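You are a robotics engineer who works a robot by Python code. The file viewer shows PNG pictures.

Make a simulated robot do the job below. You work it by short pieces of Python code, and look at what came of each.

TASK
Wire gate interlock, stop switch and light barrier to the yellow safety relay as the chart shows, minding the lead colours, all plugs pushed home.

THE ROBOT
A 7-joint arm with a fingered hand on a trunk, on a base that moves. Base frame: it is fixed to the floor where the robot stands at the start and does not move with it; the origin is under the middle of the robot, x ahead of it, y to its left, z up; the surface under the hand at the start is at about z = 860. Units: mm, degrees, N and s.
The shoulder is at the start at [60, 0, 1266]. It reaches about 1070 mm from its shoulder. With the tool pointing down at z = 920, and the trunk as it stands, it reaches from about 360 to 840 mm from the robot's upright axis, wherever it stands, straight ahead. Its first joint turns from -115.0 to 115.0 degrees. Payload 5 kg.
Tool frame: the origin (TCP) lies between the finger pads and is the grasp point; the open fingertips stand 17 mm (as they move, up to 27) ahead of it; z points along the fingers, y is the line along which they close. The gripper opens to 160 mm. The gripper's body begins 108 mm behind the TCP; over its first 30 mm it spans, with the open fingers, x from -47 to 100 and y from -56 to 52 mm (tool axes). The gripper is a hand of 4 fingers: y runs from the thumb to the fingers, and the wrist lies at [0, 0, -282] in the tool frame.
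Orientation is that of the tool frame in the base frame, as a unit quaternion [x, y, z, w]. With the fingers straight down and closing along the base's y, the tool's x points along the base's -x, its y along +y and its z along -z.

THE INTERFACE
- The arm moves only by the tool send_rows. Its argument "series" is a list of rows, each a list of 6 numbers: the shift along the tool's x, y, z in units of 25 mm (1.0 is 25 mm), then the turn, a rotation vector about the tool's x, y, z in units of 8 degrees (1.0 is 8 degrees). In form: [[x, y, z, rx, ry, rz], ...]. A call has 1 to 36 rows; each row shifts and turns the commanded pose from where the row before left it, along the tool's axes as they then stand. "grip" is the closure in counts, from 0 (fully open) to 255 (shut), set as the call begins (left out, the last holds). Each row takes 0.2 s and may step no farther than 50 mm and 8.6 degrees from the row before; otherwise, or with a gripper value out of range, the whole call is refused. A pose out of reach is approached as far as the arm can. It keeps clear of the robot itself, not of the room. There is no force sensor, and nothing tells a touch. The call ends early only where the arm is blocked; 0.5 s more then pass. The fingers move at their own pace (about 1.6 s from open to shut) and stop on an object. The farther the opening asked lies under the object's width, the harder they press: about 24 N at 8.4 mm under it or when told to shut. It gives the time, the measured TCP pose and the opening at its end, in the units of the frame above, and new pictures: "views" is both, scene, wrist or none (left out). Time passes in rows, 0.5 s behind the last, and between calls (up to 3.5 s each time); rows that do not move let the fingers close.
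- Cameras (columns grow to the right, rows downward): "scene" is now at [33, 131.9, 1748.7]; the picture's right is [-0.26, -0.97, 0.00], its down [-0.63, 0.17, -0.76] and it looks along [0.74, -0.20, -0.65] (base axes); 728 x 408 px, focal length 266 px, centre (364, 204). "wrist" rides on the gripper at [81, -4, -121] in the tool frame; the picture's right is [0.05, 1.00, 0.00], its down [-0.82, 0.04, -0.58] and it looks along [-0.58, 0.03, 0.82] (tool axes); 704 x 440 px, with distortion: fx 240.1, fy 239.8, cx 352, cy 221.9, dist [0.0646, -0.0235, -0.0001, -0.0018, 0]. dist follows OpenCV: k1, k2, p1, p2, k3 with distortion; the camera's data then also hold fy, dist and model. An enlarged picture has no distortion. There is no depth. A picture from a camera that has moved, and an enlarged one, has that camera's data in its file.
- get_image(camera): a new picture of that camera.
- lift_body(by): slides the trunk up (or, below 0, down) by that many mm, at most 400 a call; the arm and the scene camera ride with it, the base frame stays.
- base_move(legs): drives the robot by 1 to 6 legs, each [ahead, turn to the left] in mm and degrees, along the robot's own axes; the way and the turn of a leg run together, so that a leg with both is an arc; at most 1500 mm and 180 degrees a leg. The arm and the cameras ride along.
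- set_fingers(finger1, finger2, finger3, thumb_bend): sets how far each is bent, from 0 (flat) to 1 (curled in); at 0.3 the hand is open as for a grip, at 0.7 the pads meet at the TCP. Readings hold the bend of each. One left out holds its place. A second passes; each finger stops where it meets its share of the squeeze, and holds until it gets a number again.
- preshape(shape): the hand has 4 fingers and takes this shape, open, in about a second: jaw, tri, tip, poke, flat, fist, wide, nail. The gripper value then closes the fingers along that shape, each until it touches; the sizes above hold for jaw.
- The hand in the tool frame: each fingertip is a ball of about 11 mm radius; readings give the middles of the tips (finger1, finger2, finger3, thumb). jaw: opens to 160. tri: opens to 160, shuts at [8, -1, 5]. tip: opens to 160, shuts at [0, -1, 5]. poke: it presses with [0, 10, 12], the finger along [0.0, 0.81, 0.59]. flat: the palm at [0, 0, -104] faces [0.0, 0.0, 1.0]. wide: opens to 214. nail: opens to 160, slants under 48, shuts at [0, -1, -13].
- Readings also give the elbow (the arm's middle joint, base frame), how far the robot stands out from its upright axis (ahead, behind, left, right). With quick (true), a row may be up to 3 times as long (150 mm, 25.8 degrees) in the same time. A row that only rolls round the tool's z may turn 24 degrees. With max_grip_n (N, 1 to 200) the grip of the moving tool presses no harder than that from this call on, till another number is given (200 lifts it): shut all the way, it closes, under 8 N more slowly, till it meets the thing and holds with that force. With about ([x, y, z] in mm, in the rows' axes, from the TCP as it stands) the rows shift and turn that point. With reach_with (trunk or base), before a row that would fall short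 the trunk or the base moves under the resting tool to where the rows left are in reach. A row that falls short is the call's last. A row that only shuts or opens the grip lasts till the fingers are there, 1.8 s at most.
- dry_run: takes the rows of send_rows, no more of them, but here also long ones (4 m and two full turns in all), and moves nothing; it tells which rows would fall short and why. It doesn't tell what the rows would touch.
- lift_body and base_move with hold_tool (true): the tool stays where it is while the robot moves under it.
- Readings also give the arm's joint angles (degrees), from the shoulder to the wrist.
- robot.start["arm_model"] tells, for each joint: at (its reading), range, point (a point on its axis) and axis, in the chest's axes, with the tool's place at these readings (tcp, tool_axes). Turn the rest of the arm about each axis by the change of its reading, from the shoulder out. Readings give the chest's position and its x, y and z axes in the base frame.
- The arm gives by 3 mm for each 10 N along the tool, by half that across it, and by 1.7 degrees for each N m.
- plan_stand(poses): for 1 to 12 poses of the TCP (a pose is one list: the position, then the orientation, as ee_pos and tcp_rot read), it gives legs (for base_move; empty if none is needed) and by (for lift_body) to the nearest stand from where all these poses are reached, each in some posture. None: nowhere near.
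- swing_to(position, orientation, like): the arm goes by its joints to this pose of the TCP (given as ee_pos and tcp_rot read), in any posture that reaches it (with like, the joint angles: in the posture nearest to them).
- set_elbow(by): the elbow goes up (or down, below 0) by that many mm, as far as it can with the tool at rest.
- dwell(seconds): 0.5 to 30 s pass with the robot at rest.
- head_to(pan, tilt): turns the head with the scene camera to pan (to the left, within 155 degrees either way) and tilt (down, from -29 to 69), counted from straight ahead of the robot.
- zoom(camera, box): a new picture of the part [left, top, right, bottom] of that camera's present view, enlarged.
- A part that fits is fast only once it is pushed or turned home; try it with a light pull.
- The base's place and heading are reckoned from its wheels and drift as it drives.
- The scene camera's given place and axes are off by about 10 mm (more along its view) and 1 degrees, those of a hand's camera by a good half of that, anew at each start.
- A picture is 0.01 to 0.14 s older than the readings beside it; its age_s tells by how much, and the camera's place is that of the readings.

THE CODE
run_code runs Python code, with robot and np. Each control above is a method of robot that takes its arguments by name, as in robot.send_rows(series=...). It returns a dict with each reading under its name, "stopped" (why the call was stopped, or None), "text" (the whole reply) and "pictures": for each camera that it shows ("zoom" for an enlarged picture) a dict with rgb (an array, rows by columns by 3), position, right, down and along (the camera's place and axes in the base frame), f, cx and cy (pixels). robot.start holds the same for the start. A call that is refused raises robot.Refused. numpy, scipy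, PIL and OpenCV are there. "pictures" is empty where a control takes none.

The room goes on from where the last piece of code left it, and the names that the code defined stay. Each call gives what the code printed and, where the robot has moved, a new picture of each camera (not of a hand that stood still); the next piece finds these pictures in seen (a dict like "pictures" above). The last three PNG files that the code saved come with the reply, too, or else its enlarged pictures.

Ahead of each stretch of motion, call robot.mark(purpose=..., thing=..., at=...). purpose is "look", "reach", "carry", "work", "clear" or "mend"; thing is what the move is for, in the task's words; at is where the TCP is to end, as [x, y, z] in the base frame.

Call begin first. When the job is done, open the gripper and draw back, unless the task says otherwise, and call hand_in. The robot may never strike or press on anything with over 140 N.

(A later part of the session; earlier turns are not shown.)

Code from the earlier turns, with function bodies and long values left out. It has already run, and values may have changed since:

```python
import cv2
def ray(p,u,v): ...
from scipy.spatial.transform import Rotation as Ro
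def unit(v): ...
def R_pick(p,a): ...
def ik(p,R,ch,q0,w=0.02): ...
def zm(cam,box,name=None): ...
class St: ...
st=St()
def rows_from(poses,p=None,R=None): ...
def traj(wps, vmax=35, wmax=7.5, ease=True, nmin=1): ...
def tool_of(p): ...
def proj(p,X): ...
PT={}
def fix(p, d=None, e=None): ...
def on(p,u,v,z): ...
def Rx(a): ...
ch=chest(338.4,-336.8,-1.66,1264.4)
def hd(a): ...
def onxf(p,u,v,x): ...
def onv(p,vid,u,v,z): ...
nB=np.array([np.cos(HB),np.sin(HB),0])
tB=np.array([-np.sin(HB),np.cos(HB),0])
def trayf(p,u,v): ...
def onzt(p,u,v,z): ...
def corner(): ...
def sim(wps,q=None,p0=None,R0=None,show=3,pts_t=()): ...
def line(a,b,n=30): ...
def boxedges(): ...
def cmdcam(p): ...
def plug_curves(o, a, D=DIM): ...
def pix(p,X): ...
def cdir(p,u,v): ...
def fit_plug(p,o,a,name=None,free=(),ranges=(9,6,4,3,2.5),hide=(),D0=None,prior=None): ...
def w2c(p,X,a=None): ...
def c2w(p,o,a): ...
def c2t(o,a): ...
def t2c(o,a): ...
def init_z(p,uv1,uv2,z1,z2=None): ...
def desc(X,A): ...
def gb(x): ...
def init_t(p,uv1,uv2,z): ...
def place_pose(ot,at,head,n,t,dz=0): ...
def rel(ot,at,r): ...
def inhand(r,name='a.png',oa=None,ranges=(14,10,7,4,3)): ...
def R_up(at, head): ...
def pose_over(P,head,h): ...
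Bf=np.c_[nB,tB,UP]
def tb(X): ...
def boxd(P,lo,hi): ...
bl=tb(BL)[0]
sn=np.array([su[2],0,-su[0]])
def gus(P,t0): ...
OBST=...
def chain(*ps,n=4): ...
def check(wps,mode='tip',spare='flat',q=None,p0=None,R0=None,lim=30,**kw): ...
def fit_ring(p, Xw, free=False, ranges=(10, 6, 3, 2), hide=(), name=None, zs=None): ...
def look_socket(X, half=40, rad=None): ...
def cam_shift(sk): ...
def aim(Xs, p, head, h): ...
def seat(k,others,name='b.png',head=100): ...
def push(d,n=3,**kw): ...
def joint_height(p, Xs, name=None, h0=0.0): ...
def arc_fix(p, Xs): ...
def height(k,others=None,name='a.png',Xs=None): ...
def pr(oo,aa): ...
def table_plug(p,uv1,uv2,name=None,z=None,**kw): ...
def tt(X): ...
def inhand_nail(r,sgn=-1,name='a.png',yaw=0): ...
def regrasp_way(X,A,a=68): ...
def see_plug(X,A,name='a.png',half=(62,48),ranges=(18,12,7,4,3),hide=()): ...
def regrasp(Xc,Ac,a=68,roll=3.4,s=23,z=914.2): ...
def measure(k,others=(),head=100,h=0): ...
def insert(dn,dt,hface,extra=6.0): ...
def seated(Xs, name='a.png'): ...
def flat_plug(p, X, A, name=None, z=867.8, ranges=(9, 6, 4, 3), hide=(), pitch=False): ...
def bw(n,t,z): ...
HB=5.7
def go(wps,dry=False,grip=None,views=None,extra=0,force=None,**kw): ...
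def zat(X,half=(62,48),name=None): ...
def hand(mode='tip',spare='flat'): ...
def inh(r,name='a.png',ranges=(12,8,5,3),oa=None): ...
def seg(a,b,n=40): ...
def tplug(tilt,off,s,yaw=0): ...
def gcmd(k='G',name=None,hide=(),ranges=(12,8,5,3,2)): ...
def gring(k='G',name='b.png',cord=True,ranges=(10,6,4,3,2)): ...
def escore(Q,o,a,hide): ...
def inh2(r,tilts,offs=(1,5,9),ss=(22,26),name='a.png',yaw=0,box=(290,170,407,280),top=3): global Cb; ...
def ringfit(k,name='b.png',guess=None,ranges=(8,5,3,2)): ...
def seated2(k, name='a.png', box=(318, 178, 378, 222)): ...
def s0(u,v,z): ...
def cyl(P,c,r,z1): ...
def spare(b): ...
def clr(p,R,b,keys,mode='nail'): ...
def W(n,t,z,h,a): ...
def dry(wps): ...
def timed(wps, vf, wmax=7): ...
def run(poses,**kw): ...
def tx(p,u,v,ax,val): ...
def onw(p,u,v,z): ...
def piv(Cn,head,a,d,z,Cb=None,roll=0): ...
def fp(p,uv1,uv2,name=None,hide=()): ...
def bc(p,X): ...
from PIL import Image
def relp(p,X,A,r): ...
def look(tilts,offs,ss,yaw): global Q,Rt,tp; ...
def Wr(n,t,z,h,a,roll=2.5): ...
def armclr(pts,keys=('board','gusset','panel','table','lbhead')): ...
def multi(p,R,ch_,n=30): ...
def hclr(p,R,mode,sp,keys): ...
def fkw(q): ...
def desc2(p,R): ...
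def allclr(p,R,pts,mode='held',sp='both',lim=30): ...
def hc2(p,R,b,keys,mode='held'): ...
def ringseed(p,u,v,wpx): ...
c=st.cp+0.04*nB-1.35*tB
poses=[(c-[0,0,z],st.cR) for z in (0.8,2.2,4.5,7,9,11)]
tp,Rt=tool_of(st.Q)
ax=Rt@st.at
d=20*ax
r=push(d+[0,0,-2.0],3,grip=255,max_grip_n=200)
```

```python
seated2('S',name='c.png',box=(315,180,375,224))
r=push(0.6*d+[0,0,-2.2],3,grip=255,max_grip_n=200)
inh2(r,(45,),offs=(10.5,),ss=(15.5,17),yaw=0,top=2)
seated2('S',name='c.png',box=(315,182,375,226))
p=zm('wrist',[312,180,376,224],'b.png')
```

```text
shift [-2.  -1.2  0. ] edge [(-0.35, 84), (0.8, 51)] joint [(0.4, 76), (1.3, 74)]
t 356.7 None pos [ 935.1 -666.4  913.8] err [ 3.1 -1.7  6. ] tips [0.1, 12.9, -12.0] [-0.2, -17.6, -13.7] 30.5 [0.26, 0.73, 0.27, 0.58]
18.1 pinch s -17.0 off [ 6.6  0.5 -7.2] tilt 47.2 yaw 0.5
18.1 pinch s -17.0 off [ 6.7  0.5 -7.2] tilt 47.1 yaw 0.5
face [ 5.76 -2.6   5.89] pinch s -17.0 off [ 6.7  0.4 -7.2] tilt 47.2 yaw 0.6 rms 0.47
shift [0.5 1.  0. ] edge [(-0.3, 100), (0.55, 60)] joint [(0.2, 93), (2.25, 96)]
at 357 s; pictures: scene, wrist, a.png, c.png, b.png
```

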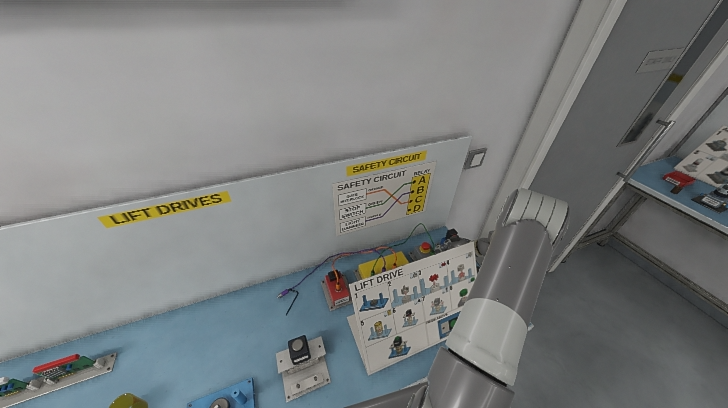

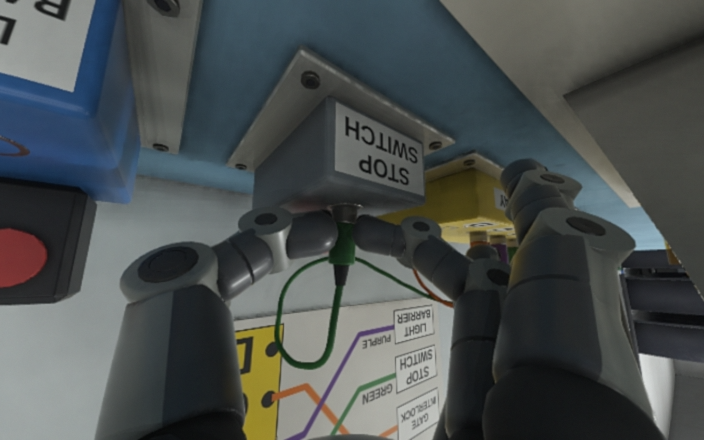

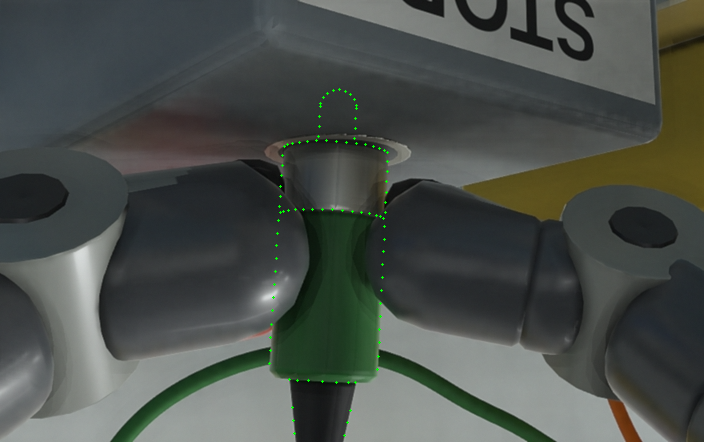

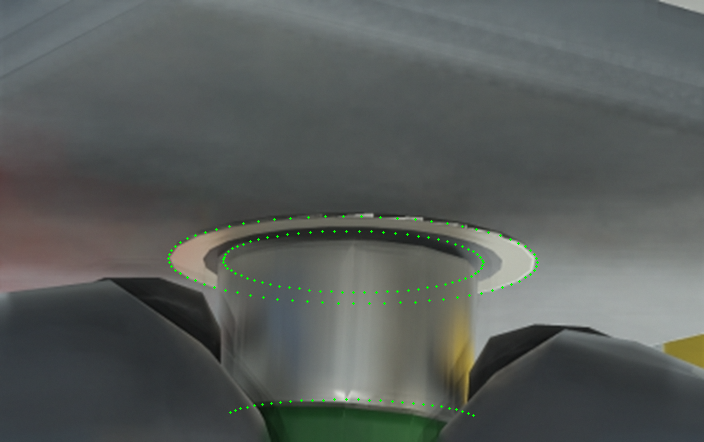

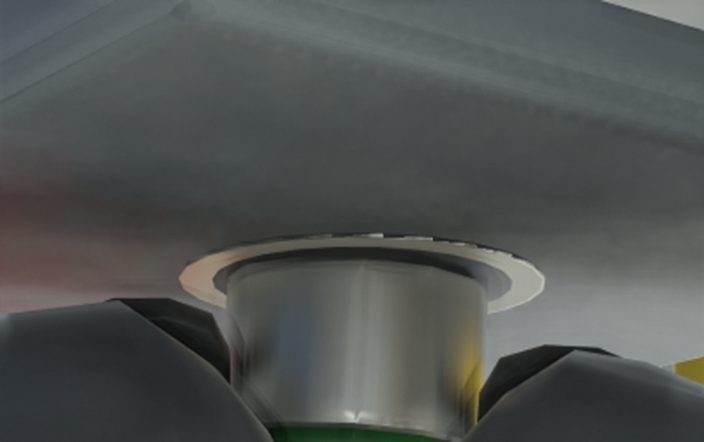

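```python
r=push(np.array([0,0,9.0])-0.5*d,4,grip=255,max_grip_n=200)
inh2(r,(45,),offs=(10.5,),ss=(17,19),yaw=0,top=2)
seated2('S',name='c.png',box=(315,180,375,224))
p=zm('wrist',[312,180,376,224],'b.png')
```

```text
t 357.8 None pos [ 933.4 -666.7  914.4] err [ 0.9 -1.7 -2.4] tips [-0.6, 12.1, -11.5] [-0.2, -17.6, -13.7] 29.8 [0.26, 0.73, 0.27, 0.59]
20.2 pinch s -17.2 off [ 4.7 -0.1 -6.1] tilt 52.1 yaw 0.1
20.2 pinch s -17.3 off [ 4.7 -0.1 -6. ] tilt 52.1 yaw 0.1
face [ 8.61 -2.66  3.94] pinch s -17.2 off [ 4.6 -0.1 -6. ] tilt 52.3 yaw 0.1 rms 0.82
shift [3.7 3.  0. ] edge [(-0.35, 86), (0.55, 56)] joint [(0.4, 88), (1.75, 85)]
at 358 s; pictures: scene, wrist, a.png, c.png, b.png
```

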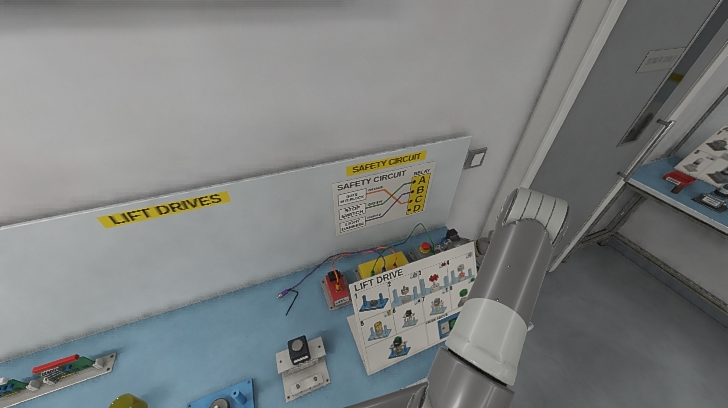

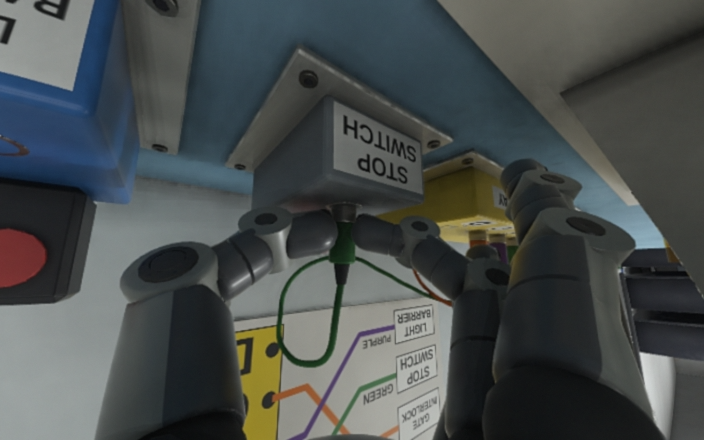

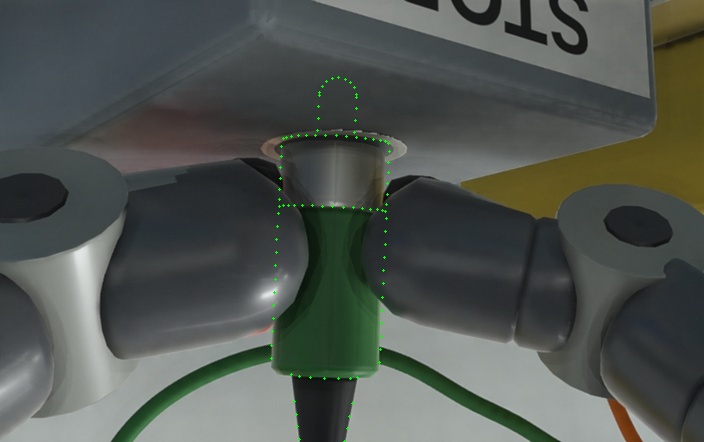

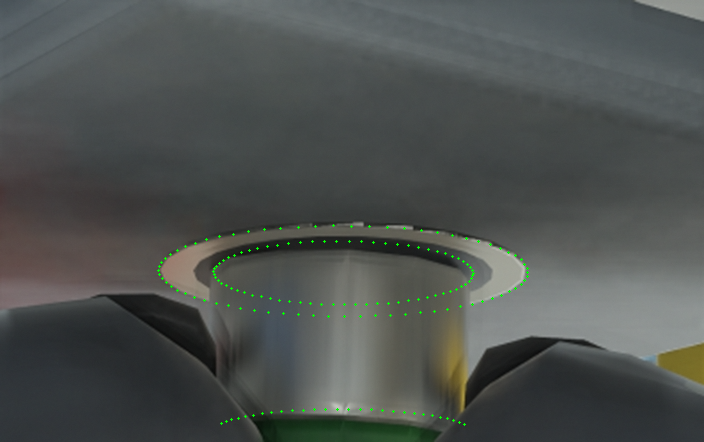

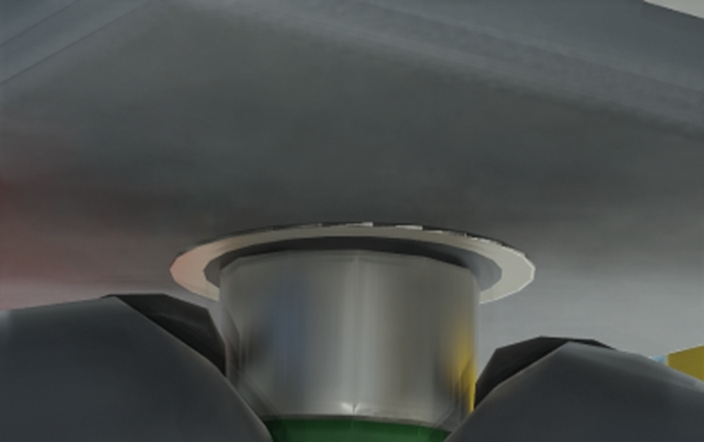

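```python
r=push([0,0,1.6],2,grip=255,max_grip_n=200)
st.ot,st.at=tplug(45,10.7,17.6,0)
seated2('S',name='c.png',box=(315,180,375,224))
p=zm('wrist',[312,180,376,224],'b.png')
```

```text
t 358.3 None pos [ 933.4 -666.5  914.7] err [ 0.9 -1.5 -3.7] tips [-0.6, 12.1, -11.5] [-0.2, -17.6, -13.7] 29.8 [0.26, 0.73, 0.27, 0.59]
shift [-2.6 -2.2  0. ] edge [(-0.4, 77), (0.75, 72)] joint [(0.45, 94), (1.85, 87)]
at 358 s; pictures: scene, wrist, c.png, b.png
```

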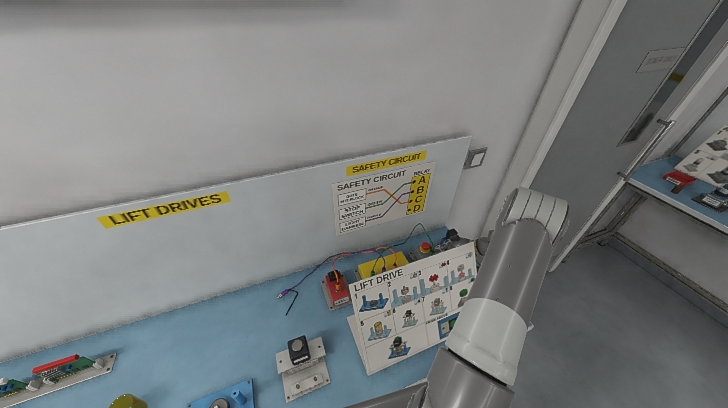

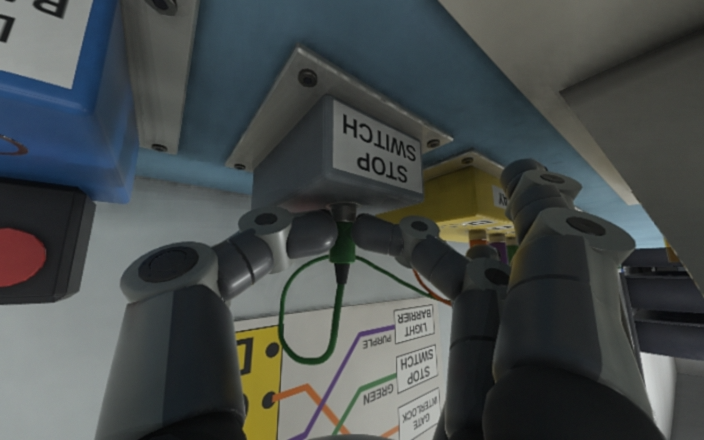

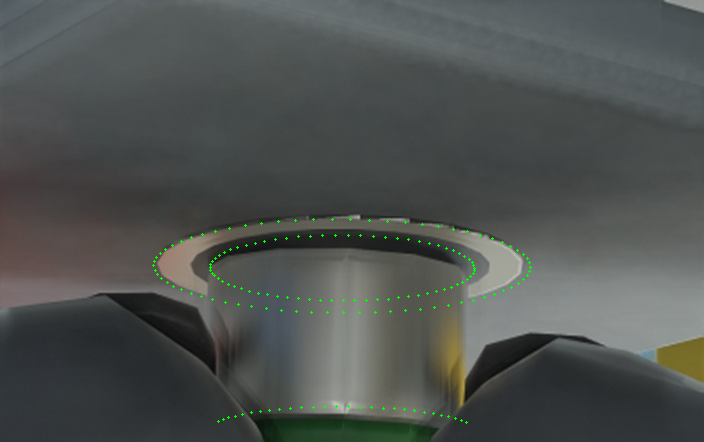

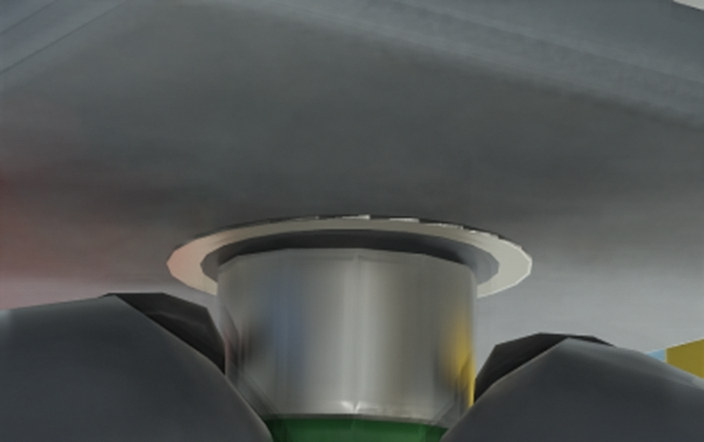

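```python
c=st.cp.copy()
poses=[(c+[0,0,z],st.cR) for z in (-3,-7,-9.5,-9.5,-5,-3.5)]
r=run(poses,grip=255,max_grip_n=200)
seated2('S',name='c.png',box=(315,180,375,224))
c=st.cp.copy();R_=st.cR.copy();hh=hd(213+HB)
def rz(d): return Ro.from_euler('z',d,degrees=True).as_matrix()
for dz,db,dh in ((0,0,0),(6,3,-1),(14,5,-1),(30,8,1),(60,14,4),(100,20,5),(150,25,3)):
    p_=c+[0,0,dz]-db*hh;Rq=rz(dh)@R_
    print(dz,db,dh,'flat',{k:v[0] for k,v in hc2(p_,Rq,0,('board','gusset','estop','lbhead'),'nail').items()})
```

```text
6 rows t 359.8 pos [ 933.4 -666.6  914.5] err [ 0.9 -1.6 -0.4] q [ 4.810e+01  6.020e+01 -1.000e-01  8.640e+01 -1.033e+02 -6.450e+01
 -2.730e+01] gap 29.8
shift [-2.  -1.7  0. ] edge [(-0.35, 79), (0.65, 66)] joint [(0.4, 91), (1.65, 82)]
0 0 0 flat {'board': 20, 'gusset': -8, 'estop': 16, 'lbhead': 28}
6 3 -1 flat {'board': 15, 'gusset': -4, 'estop': 13, 'lbhead': 28}
14 5 -1 flat {'board': 14, 'gusset': -1, 'estop': 11, 'lbhead': 30}
30 8 1 flat {'board': 14, 'gusset': 4, 'estop': 12, 'lbhead': 35}
60 14 4 flat {'board': 14, 'gusset': 13, 'estop': 34, 'lbhead': 57}
100 20 5 flat {'board': 21, 'gusset': 25, 'estop': 72, 'lbhead': 92}
150 25 3 flat {'board': 21, 'gusset': 41, 'estop': 122, 'lbhead': 137}
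at 360 s; pictures: scene, wrist, c.png
```

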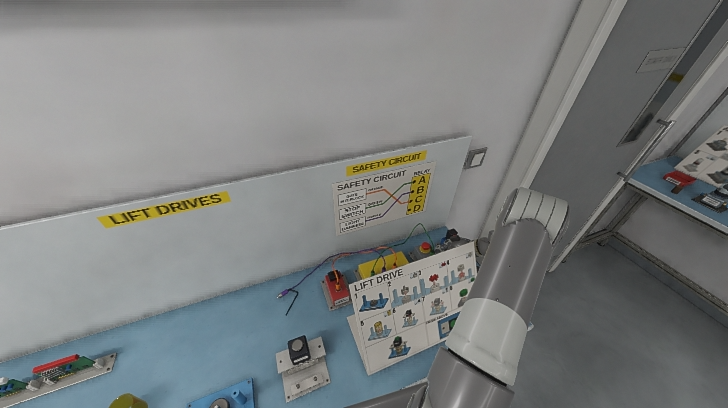

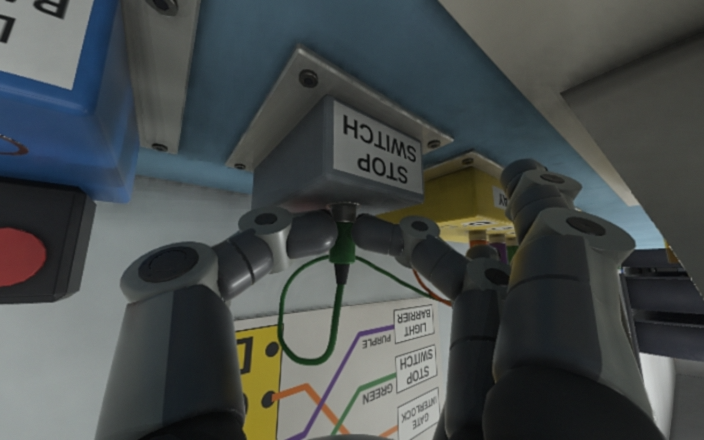

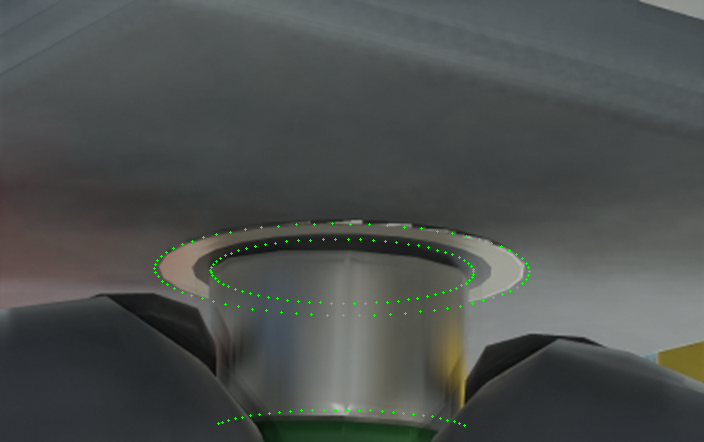

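```python
Wp=robot.get_image(camera='wrist')['pictures']['wrist'];q_=fix(Wp)
print('foot',gb(onw(Wp,562,92,864)),gb(onw(Wp,704,30,864)))
im=cv2.resize(Wp['rgb'],None,fx=2,fy=2,interpolation=cv2.INTER_CUBIC);im=np.clip(im*1.6,0,255).astype(np.uint8)
for k in np.linspace(0,1,25):
    X=bw(-97-48*k,-345,864+231*k);u,v=proj(q_,X)[0]
    if 0<u<704 and 0<v<440: cv2.circle(im,(int(2*u),int(2*v)),3,(255,0,255),-1)
Image.fromarray(im).save('a.png')
tp,Rt=tool_of(Wp)
for b in (1,0.5,0):
    H=spare(b);P=tb(tp+H[:,:3]@Rt.T);d=OBST['gusset'](P)-H[:,3];j=d.argmin();print(b,d[j].round(1),P[j].round(),H[j].round())
```

```text
foot [ -96.3 -339.7  864. ] [-136.3 -340.8  864. ]
1 6.6 [ -89. -348.  920.] [ 30.  82. -35.  13.]
0.5 -0.7 [ -97. -343.  925.] [ 30.  90. -41.  13.]
0 -7.9 [-106. -346.  934.] [ 30.  94. -54.  14.]
at 360 s; pictures: a.png
```

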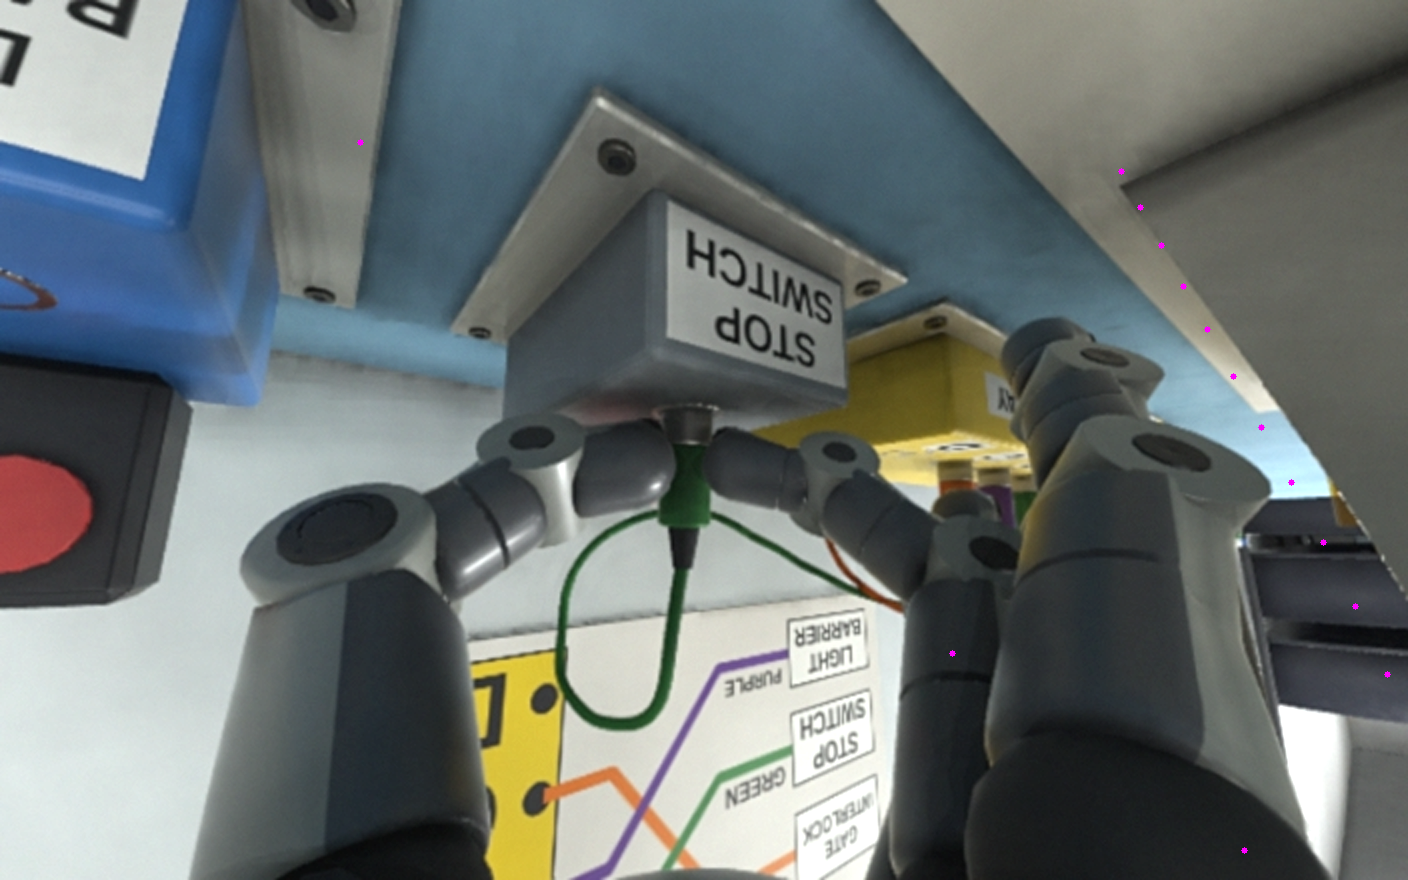

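```python
E=[]
for u,v in ((562,92),(635,197),(668,243),(703,296)):
    o_,d_=ray(q_,u,v);k=(-340.5-(o_-PT['G'])@tB)/(d_@tB);E.append(gb(o_+k*d_));print(E[-1])
E=np.array(E);sl=np.polyfit(E[:,2],E[:,0],1);print(sl,np.polyval(sl,1095))
def gus2(P,t0):
    a=np.array([np.polyval(sl,864),864]);b=np.array([np.polyval(sl,1095),1095.]);e=unit(b-a);nn=np.array([e[1],-e[0]])
    d=np.maximum.reduce([(P[:,[0,2]]-a)@nn,P[:,2]-1095,-(P-bl)@sn]);return np.hypot(np.maximum(d,0),np.maximum(np.abs(P[:,1]-t0)-2,0))
OBST['gusset']=lambda P:np.minimum(gus(P,-78),gus2(P,-338.5))
for dz,db,dh in ((0,0,0),(3,2,-2),(8,4,-4),(14,6,-3),(30,8,0),(60,14,4)):
    p_=c+[0,0,dz]-db*hh;Rq=rz(dh)@R_
    print(dz,db,dh,'flat',{k:v[0] for k,v in hc2(p_,Rq,0,('board','gusset','estop','lbhead'),'nail').items()},'half',hc2(p_,Rq,0.5,('gusset',),'nail')['gusset'][0])
```

```text
[ -96.4 -340.5  864.5]
[-110.5 -340.5  915.3]
[-115.5 -340.5  932. ]
[-120.5 -340.5  948.6]
[ -0.28550549 150.54107027] -162.08743693709602
0 0 0 flat {'board': 20, 'gusset': -5, 'estop': 16, 'lbhead': 28} half 2
3 2 -2 flat {'board': 14, 'gusset': 0, 'estop': 15, 'lbhead': 29} half 6
8 4 -4 flat {'board': 7, 'gusset': 4, 'estop': 14, 'lbhead': 31} half 10
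14 6 -3 flat {'board': 8, 'gusset': 7, 'estop': 12, 'lbhead': 31} half 13
30 8 0 flat {'board': 12, 'gusset': 10, 'estop': 13, 'lbhead': 36} half 17
60 14 4 flat {'board': 14, 'gusset': 20, 'estop': 34, 'lbhead': 57} half 27
at 360 s; pictures: none, as the robot has not moved
```

```python
out=[(c+[0,0,dz]-db*hh,rz(dh)@R_) for dz,db,dh in ((3,2,-2),(8,4,-3),(16,6,-3),(30,8,0),(55,13,3))]
hovP=Wr(84,180,925,177,0,-2)
wps=[(c+[0,0,110]-22*hh,rz(4)@R_),Wr(28,-350,1105,212,-45,0),Wr(48,-270,1130,196,-46,0),Wr(55,-160,1125,178,-47,0),Wr(50,-45,1105,168,-32,0),Wr(52,75,1045,170,-8,0),Wr(76,165,965,176,0,-1),hovP]
sp_,sR_=st.cp,st.cR;st.cp,st.cR=out[-1];rest=traj(wps,vmax=42,wmax=7.5);st.cp,st.cR=sp_,sR_
poses=out+rest[1:];print(len(poses))
q=st.q.copy()
for i,(p_,Rq) in enumerate(poses):
    q,e,pts=ik(p_,Rq,ch,q,w=0.05)
    if i%2==0 or i==len(poses)-1: print(i,q.round(),round(e,1),gb(p_).round(),allclr(p_,Rq,pts,'nail','flat'))
rw=np.array(rows_from(poses));print(np.linalg.norm(rw[:,:3],axis=1).max()*25,np.linalg.norm(rw[:,3:],axis=1).max()*8)
print(robot.dry_run(series=rows_from(poses)[:36])['text'])
```

```text
25
0 [  48.   59.    0.   89. -102.  -62.  -28.] 0.0 [  -3. -387.  918.] {'board': 14, 'gusset': 0, 'stop': 11, 'estop': 15, 'lbhead': 29}
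2 [  48.   57.    0.   90. -102.  -62.  -28.] 0.0 [   0. -385.  931.] {'board': 8, 'gusset': 8, 'stop': 24, 'estop': 12}
4 [  47.   55.   -0.   87. -106.  -69.  -22.] 0.0 [   6. -381.  970.] {'board': 13, 'gusset': 19, 'estop': 30}
6 [  45.   43.    0.   92. -106.  -70.  -14.] 0.0 [  20. -367. 1069.] {'board': 24}
8 [  41.   32.    1.  104. -102.  -59.  -14.] 0.0 [  36. -327. 1118.] {'board': 16}
10 [ 35.  22.   4. 120. -89. -39. -21.] 0.0 [  50. -250. 1130.] {'board': 23}
12 [ 20.  15.   3. 132. -52. -23. -46.] 0.1 [  54. -172. 1126.] {'board': 20}
14 [ -2.  13.  -4. 131. -36.  -4. -53.] 0.1 [  53.  -95. 1116.] {'board': 30}
16 [ -9.  16.   1. 124. -31.  17. -56.] 0.0 [  50.  -21. 1097.] {}
18 [ -8.  25.   9. 112. -26.  36. -67.] 0.0 [  50.   49. 1062.] {}
20 [-12.  36.  12. 101. -26.  46. -70.] 0.0 [  59.  113. 1018.] {}
22 [-16.  47.  13.  90. -28.  52. -73.] 0.0 [ 76. 165. 964.] {'panel': 26}
24 [-18.  53.  11.  86. -29.  51. -71.] 0.0 [ 84. 180. 925.] {'panel': 18}
58.08910046855441 6.91673935607874
every row is in reach
fingertips at the last pose, as now bent (base frame): [[932.0, 2.0, 920.0], [966.0, -79.0, 938.0], [992.0, 5.0, 921.0], [967.0, -109.0, 941.0]]
at 360 s; pictures: scene, wrist
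```

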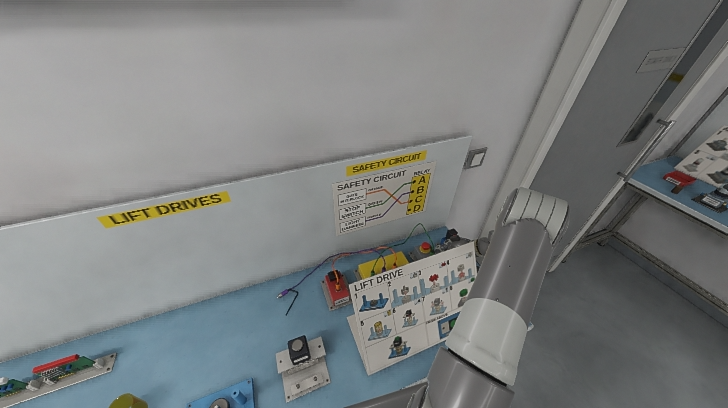

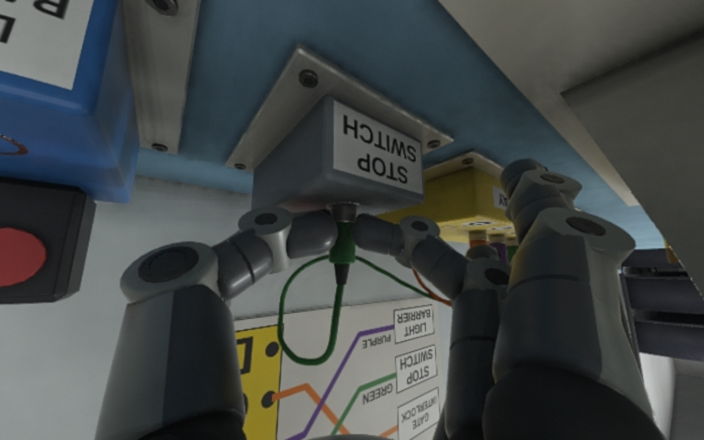

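```python
out2=out+[(c+[0,0,85]-18*hh,rz(4)@R_),(c+[0,0,115]-22*hh,rz(4)@R_),(c+[0,0,135]-24*hh,rz(3)@R_)]
robot.mark(purpose='clear',thing='green lead plug',at=[float(x) for x in out2[-1][0]])
r=run(out2,grip=210);print(r['fingertips'])
p=zat(PT['S']+[0,0,20],(55,38),'a.png')
```

```text
8 rows t 361.9 pos [ 953.3 -648.7 1049.8] err [ 2.1  1.3 -0.1] q [  46.1   46.7    0.5   88.5 -107.3  -72.2  -13.6] gap 52.0
[[29.6, 124.2, -14.4], [0.0, 25.5, -12.0], [-30.0, 123.7, -14.1], [0.1, -26.5, -13.8]]
at 362 s; pictures: scene, wrist, a.png
```

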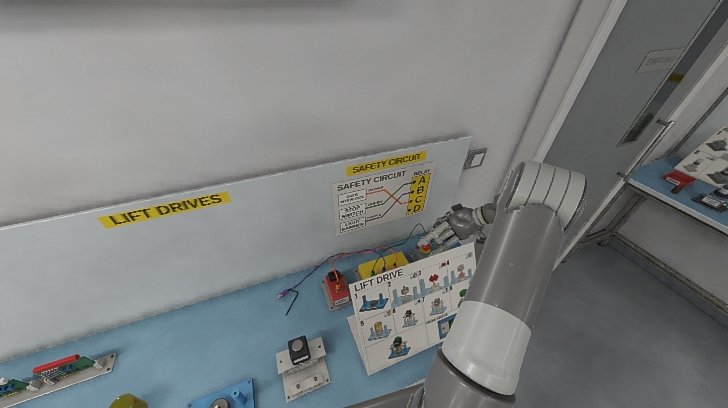

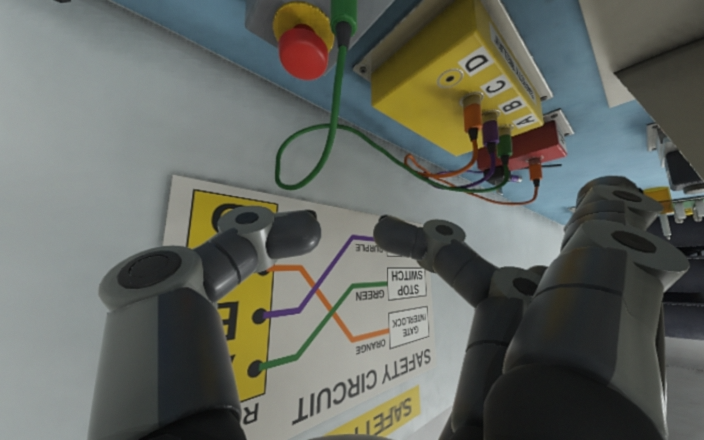

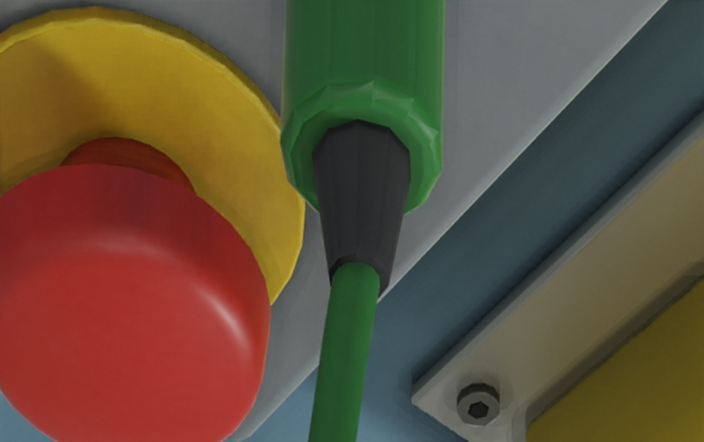

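```python
wps=[Wr(28,-350,1100,211,-45,0),Wr(48,-270,1122,196,-46,0),Wr(55,-160,1118,178,-47,0),Wr(50,-45,1100,168,-32,0),Wr(52,75,1045,170,-8,0),Wr(76,165,965,176,0,-1),hovP]
robot.mark(purpose='reach',thing='purple lead plug',at=[float(x) for x in bw(100,180,865)])
check(wps,'nail','flat',vmax=42)
r=go(wps,vmax=42,grip=206)
p=zat(bw(75,175,867),(80,60),'a.png')
```

```text
18 rows; ik err 0.0 q end [-20.  52.   9.  86. -26.  51. -73.] min|q6| 1.0 {'board': (9, 1, [85.0, -4.0, -122.0]), 'panel': (18, 17, 'arm')}
t 366.4 pos [967.1 -93.4 926.8] err [ 2.7 -2.2  1.8] rot err [ 0.28  0.16 -0.41] q [-20.9  51.9   7.   85.9 -23.6  50.7 -74.6] 
 bend [0.02, 0.67, 0.01, 0.53] tips [[30.6, 123.9, -15.2], [-0.7, 25.2, -11.7], [-29.7, 125.2, -14.8], [0.4, -28.0, -13.6]] gap 53.2 elbow [710.0, -227.5, 1470.1]
at 366 s; pictures: scene, wrist, a.png
```

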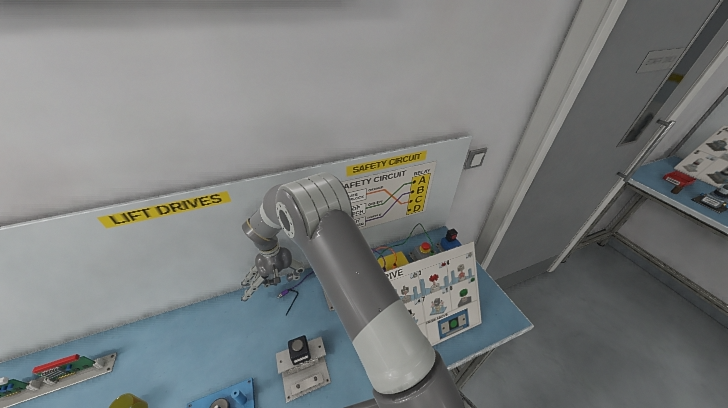

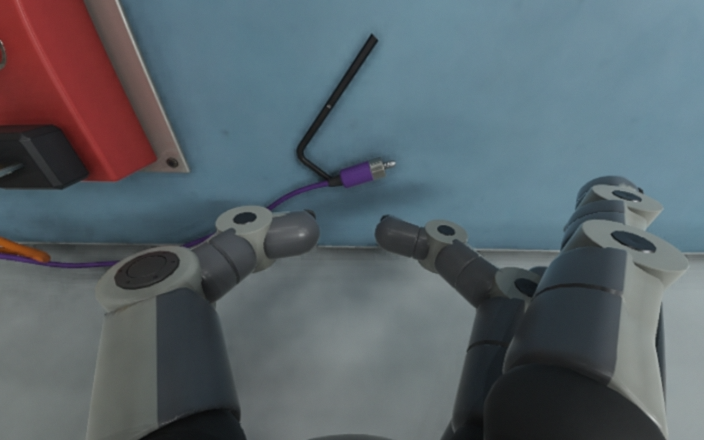

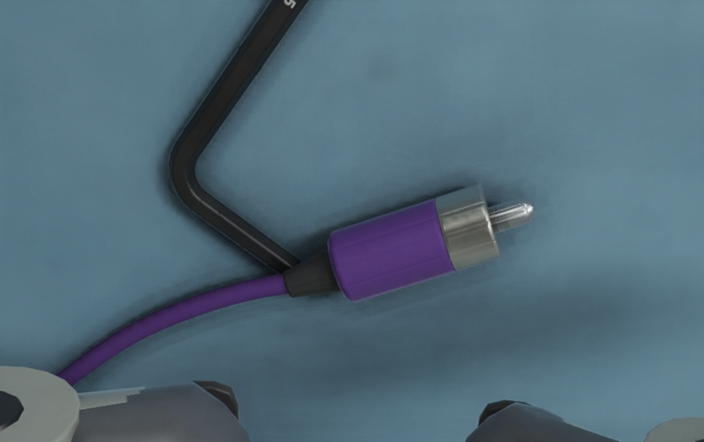

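```python
XP1,AP1=fp(p,(533,208),(286,283),'b.png');pP1=p
Wp=robot.get_image(camera='wrist')['pictures']['wrist']
print('key end',gb(onw(Wp,374,37,862.5)),'corner',gb(on(p,178,178,862.5)),'short',gb(on(p,295,267,862.5)),'long',gb(on(p,288,2,862.5)))
print('cord',[gb(on(p,u,v,863)).tolist() for u,v in ((280,285),(200,302),(130,332),(65,380))],[gb(onw(Wp,u,v,863)).tolist() for u,v in ((200,242),(90,264))])
print('panel',[gb(onw(Wp,u,v,860)).tolist() for u,v in ((350,247),(500,250),(60,245))])
tp,Rt=tool_of(p);print(gb(tp),gb(st.cp))
S=robot.get_image(camera='scene')['pictures']['scene'];u,v=proj(S,bw(100,150,1000))[0];zm('scene',[u-75,v-50,u+75,v+65],'c.png')
```

```text
face [952.9 -68.3 867.8] head 114.9 up 0.0 rms 0.6 face [ 74.9 203.9 867.8] pinch [ 82.1 183.2 867.8]
key end [ -2.2 192.6 862.5] corner [ 68.5 138.5 862.5] short [ 88.4 162.1 862.5] long [ 34.7 163.5 862.5]
cord [[92.6, 158.6, 863.0], [97.0, 140.1, 863.0], [105.0, 122.8, 863.0], [118.4, 104.9, 863.0]] [[157.2, 31.4, 863.0], [188.7, -91.7, 863.0]]
panel [[163.4, 177.4, 860.0], [163.3, 324.1, 860.0], [166.0, -110.6, 860.0]]
[ 86.1 179.  927. ] [ 84. 180. 925.]
at 366 s; pictures: b.png, c.png
```

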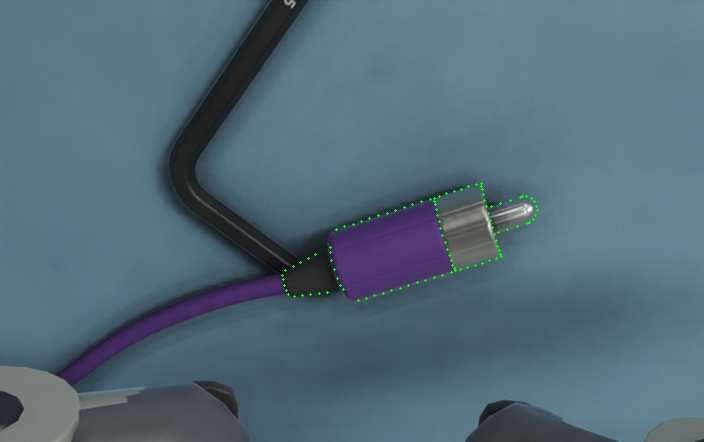

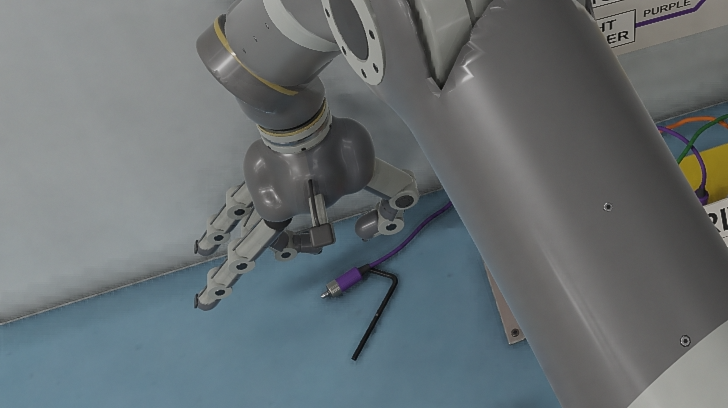

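```python
off=bc(pP1,bw(90,190,870))-bw(90,190,870);print((off@Bf).round(1))
def byF(n,t,zf,h,a,roll,F):
    # pose that puts finger 2's ball at (n,t,zf), as the camera measures
    R=R_pick(hd(h+HB),a)@Rx(-roll);return bw(n,t,zf)+off-R@np.array(F),R
F=[0,30,-11.5]
wp=[byF(98.5,205.5,893,170,-3,-4,F)]
check(wp+[byF(98.5,205.5,880,170,-3,-4,F)],'nail','flat',vmax=10)
r=go(wp,vmax=16,grip=193)
p=zat(XP1-25*AP1,(85,60),'a.png');tp,Rt=tool_of(p)
print([gb(tp+Rt@np.array(f)).tolist() for f in r['fingertips']])
```

```text
[-2.   0.7 -2. ]
8 rows; ik err 0.0 q end [-25.  58.   2.  84. -23.  44. -63.] min|q6| 44.0 {'panel': (6, 5, [-30.0, 124.0, -14.0]), 'table': (0, 7, [30.0, 124.0, -14.0])}
t 367.8 pos [974.  -96.7 883.4] err [ 1.6 -2.1  1.8] rot err [0.45 0.31 0.05] q [-25.   56.2   2.1  85.1 -21.6  44.7 -64.8] 
 bend [0.02, 0.65, 0.01, 0.5] tips [[30.6, 123.9, -15.2], [-0.6, 30.5, -10.9], [-29.7, 125.2, -14.8], [-0.2, -31.8, -14.3]] gap 62.4 elbow [712.7, -200.3, 1446.0]
[[83.7, 303.5, 888.3], [98.1, 206.1, 891.1], [143.2, 294.3, 890.7], [86.7, 145.1, 898.2]]
at 368 s; pictures: scene, wrist, a.png
```

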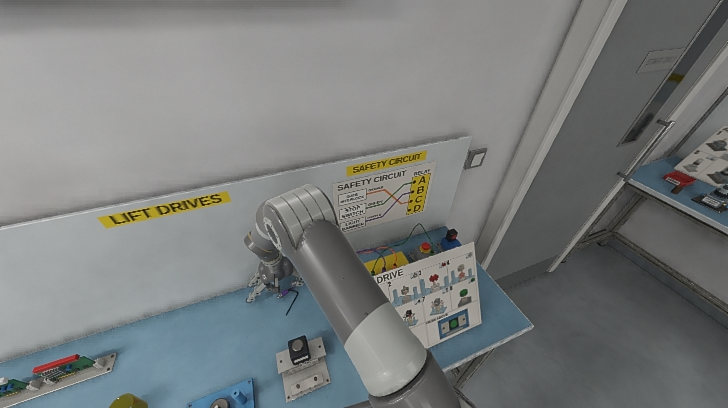

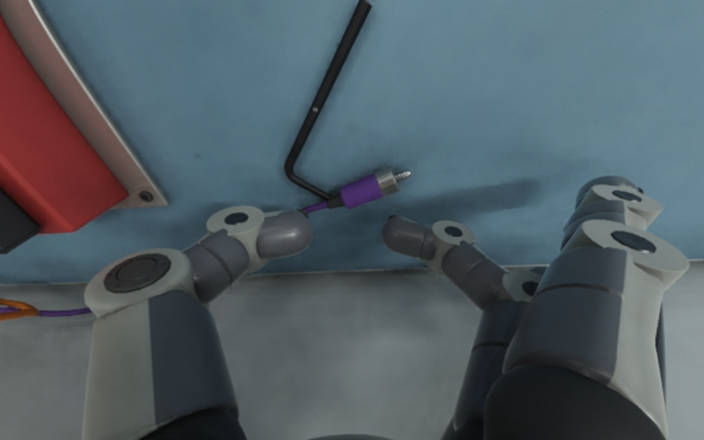

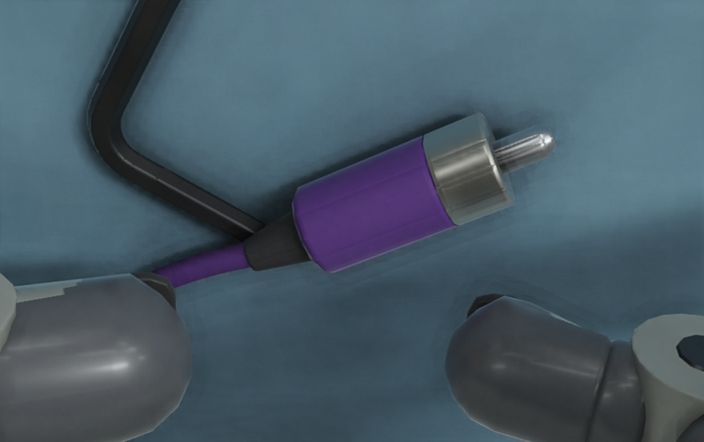

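```python
XP2,AP2=fp(p,(553,141),(245,255),'b.png');relp(p,XP2,AP2,r)
off=bc(p,bw(90,190,870))-bw(90,190,870);print((off@Bf).round(1))
F=np.array(r['fingertips'][1])
wp=[byF(98,205.5,881,170,-3,-4,F),byF(95,204.5,877.8,169.5,-3,-4,F),byF(87,203.5,877.8,165.5,-3,-4,F),byF(79,202,877.8,160,-2,-4,F)]
check(wp,'nail','flat',vmax=4)
poses=traj(wp,vmax=5,wmax=2.5);print(len(poses))
r=run(poses)
p=zat(XP2-25*AP2-10*nB,(85,60),'a.png');tp,Rt=tool_of(p)
print([gb(tp+Rt@np.array(f)).tolist() for f in r['fingertips']])
```

```text
face [951.8 -67.2 867.8] head 115.1 up 0.0 rms 0.43 face [ 73.9 205.1 867.8] pinch [ 81.2 184.3 867.8]
tip 1 s 7.1 lat 23.2 z 891.1
tip 3 s 60.8 lat -7.8 z 898.2
hand heading 175.7 plug 115.1
[-0.9  0.2 -0.6]
11 rows; ik err 0.0 q end [-27.  56.  -0.  88. -18.  43. -55.] min|q6| 42.0 {'panel': (6, 0, [-30.0, 124.0, -14.0]), 'table': (0, 4, [30.0, 124.0, -14.0])}
10
10 rows t 370.2 pos [ 950.6 -100.6  869.6] err [ 2.3 -0.8  1.2] q [-26.6  56.    0.4  88.2 -18.1  42.7 -55.6] gap 62.4
[[81.9, 302.9, 876.3], [79.2, 204.4, 878.6], [139.0, 283.4, 877.7], [57.3, 146.4, 885.8]]
at 370 s; pictures: scene, wrist, b.png, a.png
```

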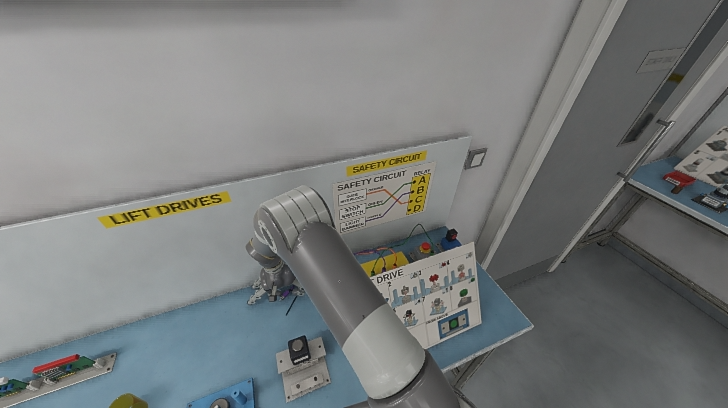

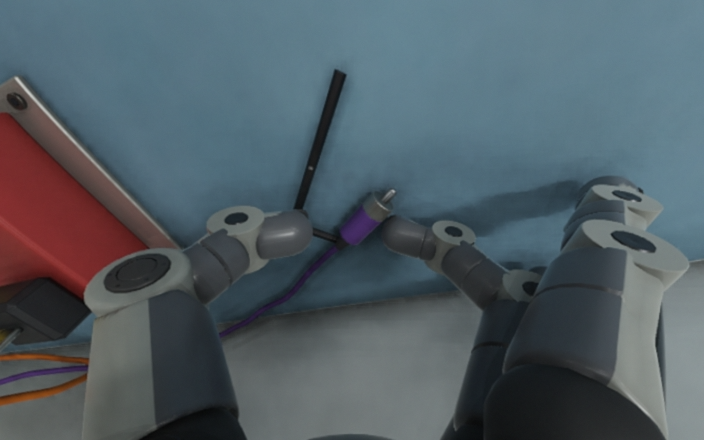

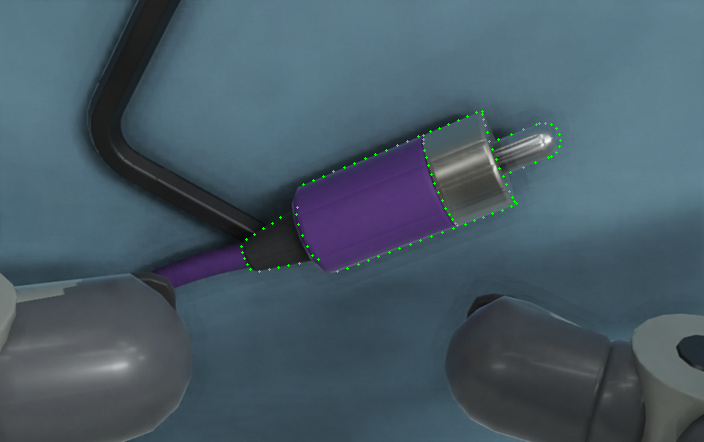

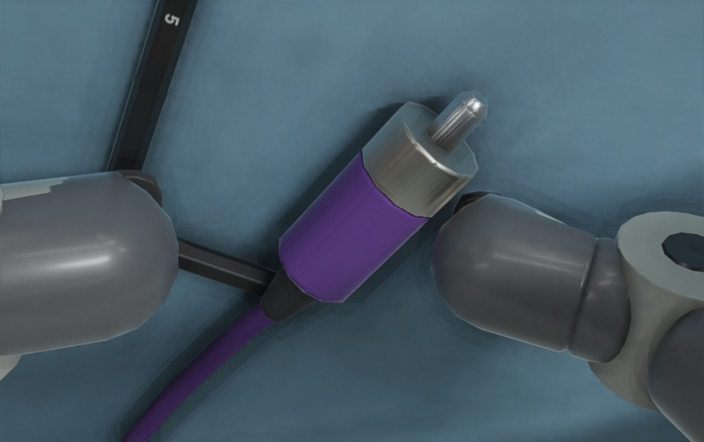

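```python
XP3,AP3=fp(p,(476,97),(268,315),'b.png',hide=[(505,265,80)]);relp(p,XP3,AP3,r)
print('relief end',gb(XP3-45.6*AP3),'key long',gb(on(p,175,2,862.5)),gb(on(p,125,168,862.5)),'short',gb(on(p,182,256,862.5)),gb(on(p,272,283,862.5)))
```

```text
face [939.1 -74.8 867.8] head 132.2 up 0.0 rms 0.75 face [ 60.5 198.8 867.8] pinch [ 73.6 181.1 867.8]
tip 1 s 6.6 lat 18.3 z 878.6
tip 3 s 40.3 lat -33.7 z 885.8
hand heading 165.7 plug 132.2
relief end [ 87.6 162.2 867.8] key long [ 31.  165.7 862.5] [ 56.  146.1 862.5] short [ 76.1 148.2 862.5] [ 86.1 162.  862.5]
at 370 s; pictures: b.png
```

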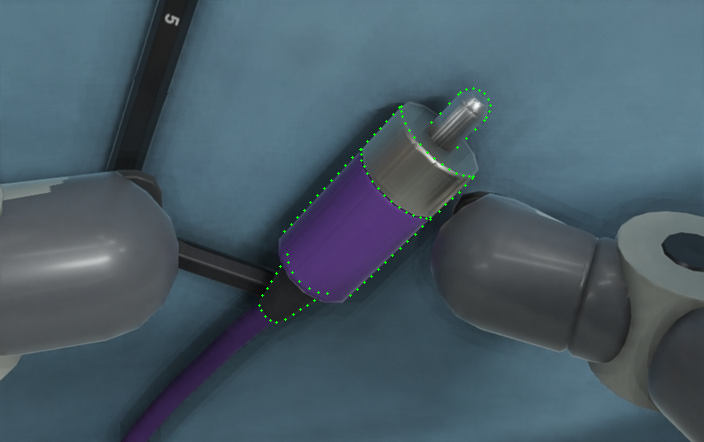

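```python
off=bc(p,bw(65,180,870))-bw(65,180,870);print((off@Bf).round(1))
off=np.array([-1.5,0.2,-1.2])@Bf.T
Rn=R_pick(hd(154.5+HB),0)@Rx(0.5);pn=bw(62,175.5,878.3)+off-Rn@np.array([0,-2,-12.6])
print(gb(pn),gb(st.cp))
check([(pn,Rn)],'nail','flat',vmax=3)
poses=traj([(pn,Rn)],vmax=2.5,wmax=1.6);print(len(poses))
r=run(poses,grip=216,max_grip_n=5)
p=zat(bw(62,175,868),(75,55),'a.png');tp,Rt=tool_of(p)
print([gb(tp+Rt@np.array(f)).tolist() for f in r['fingertips']])
```

```text
[-1.1 -2.2 -1.2]
[ 61.3 177.4 864.5] [ 67.1 173.  868.4]
5 rows; ik err 0.0 q end [-24.  56.   2.  90. -14.  40. -54.] min|q6| 40.0 {'panel': (7, 4, [-30.0, 124.0, -14.0]), 'table': (1, 0, [30.0, 124.0, -14.0])}
7
7 rows t 372.1 pos [943.5 -94.6 867.6] err [1.4 1.4 3.1] q [-23.9  55.4   2.6  90.1 -14.2  40.2 -53.7] gap 47.6
[[86.5, 302.5, 880.2], [70.6, 199.2, 880.5], [141.8, 279.3, 882.6], [49.7, 156.4, 881.9]]
at 372 s; pictures: scene, wrist, a.png
```

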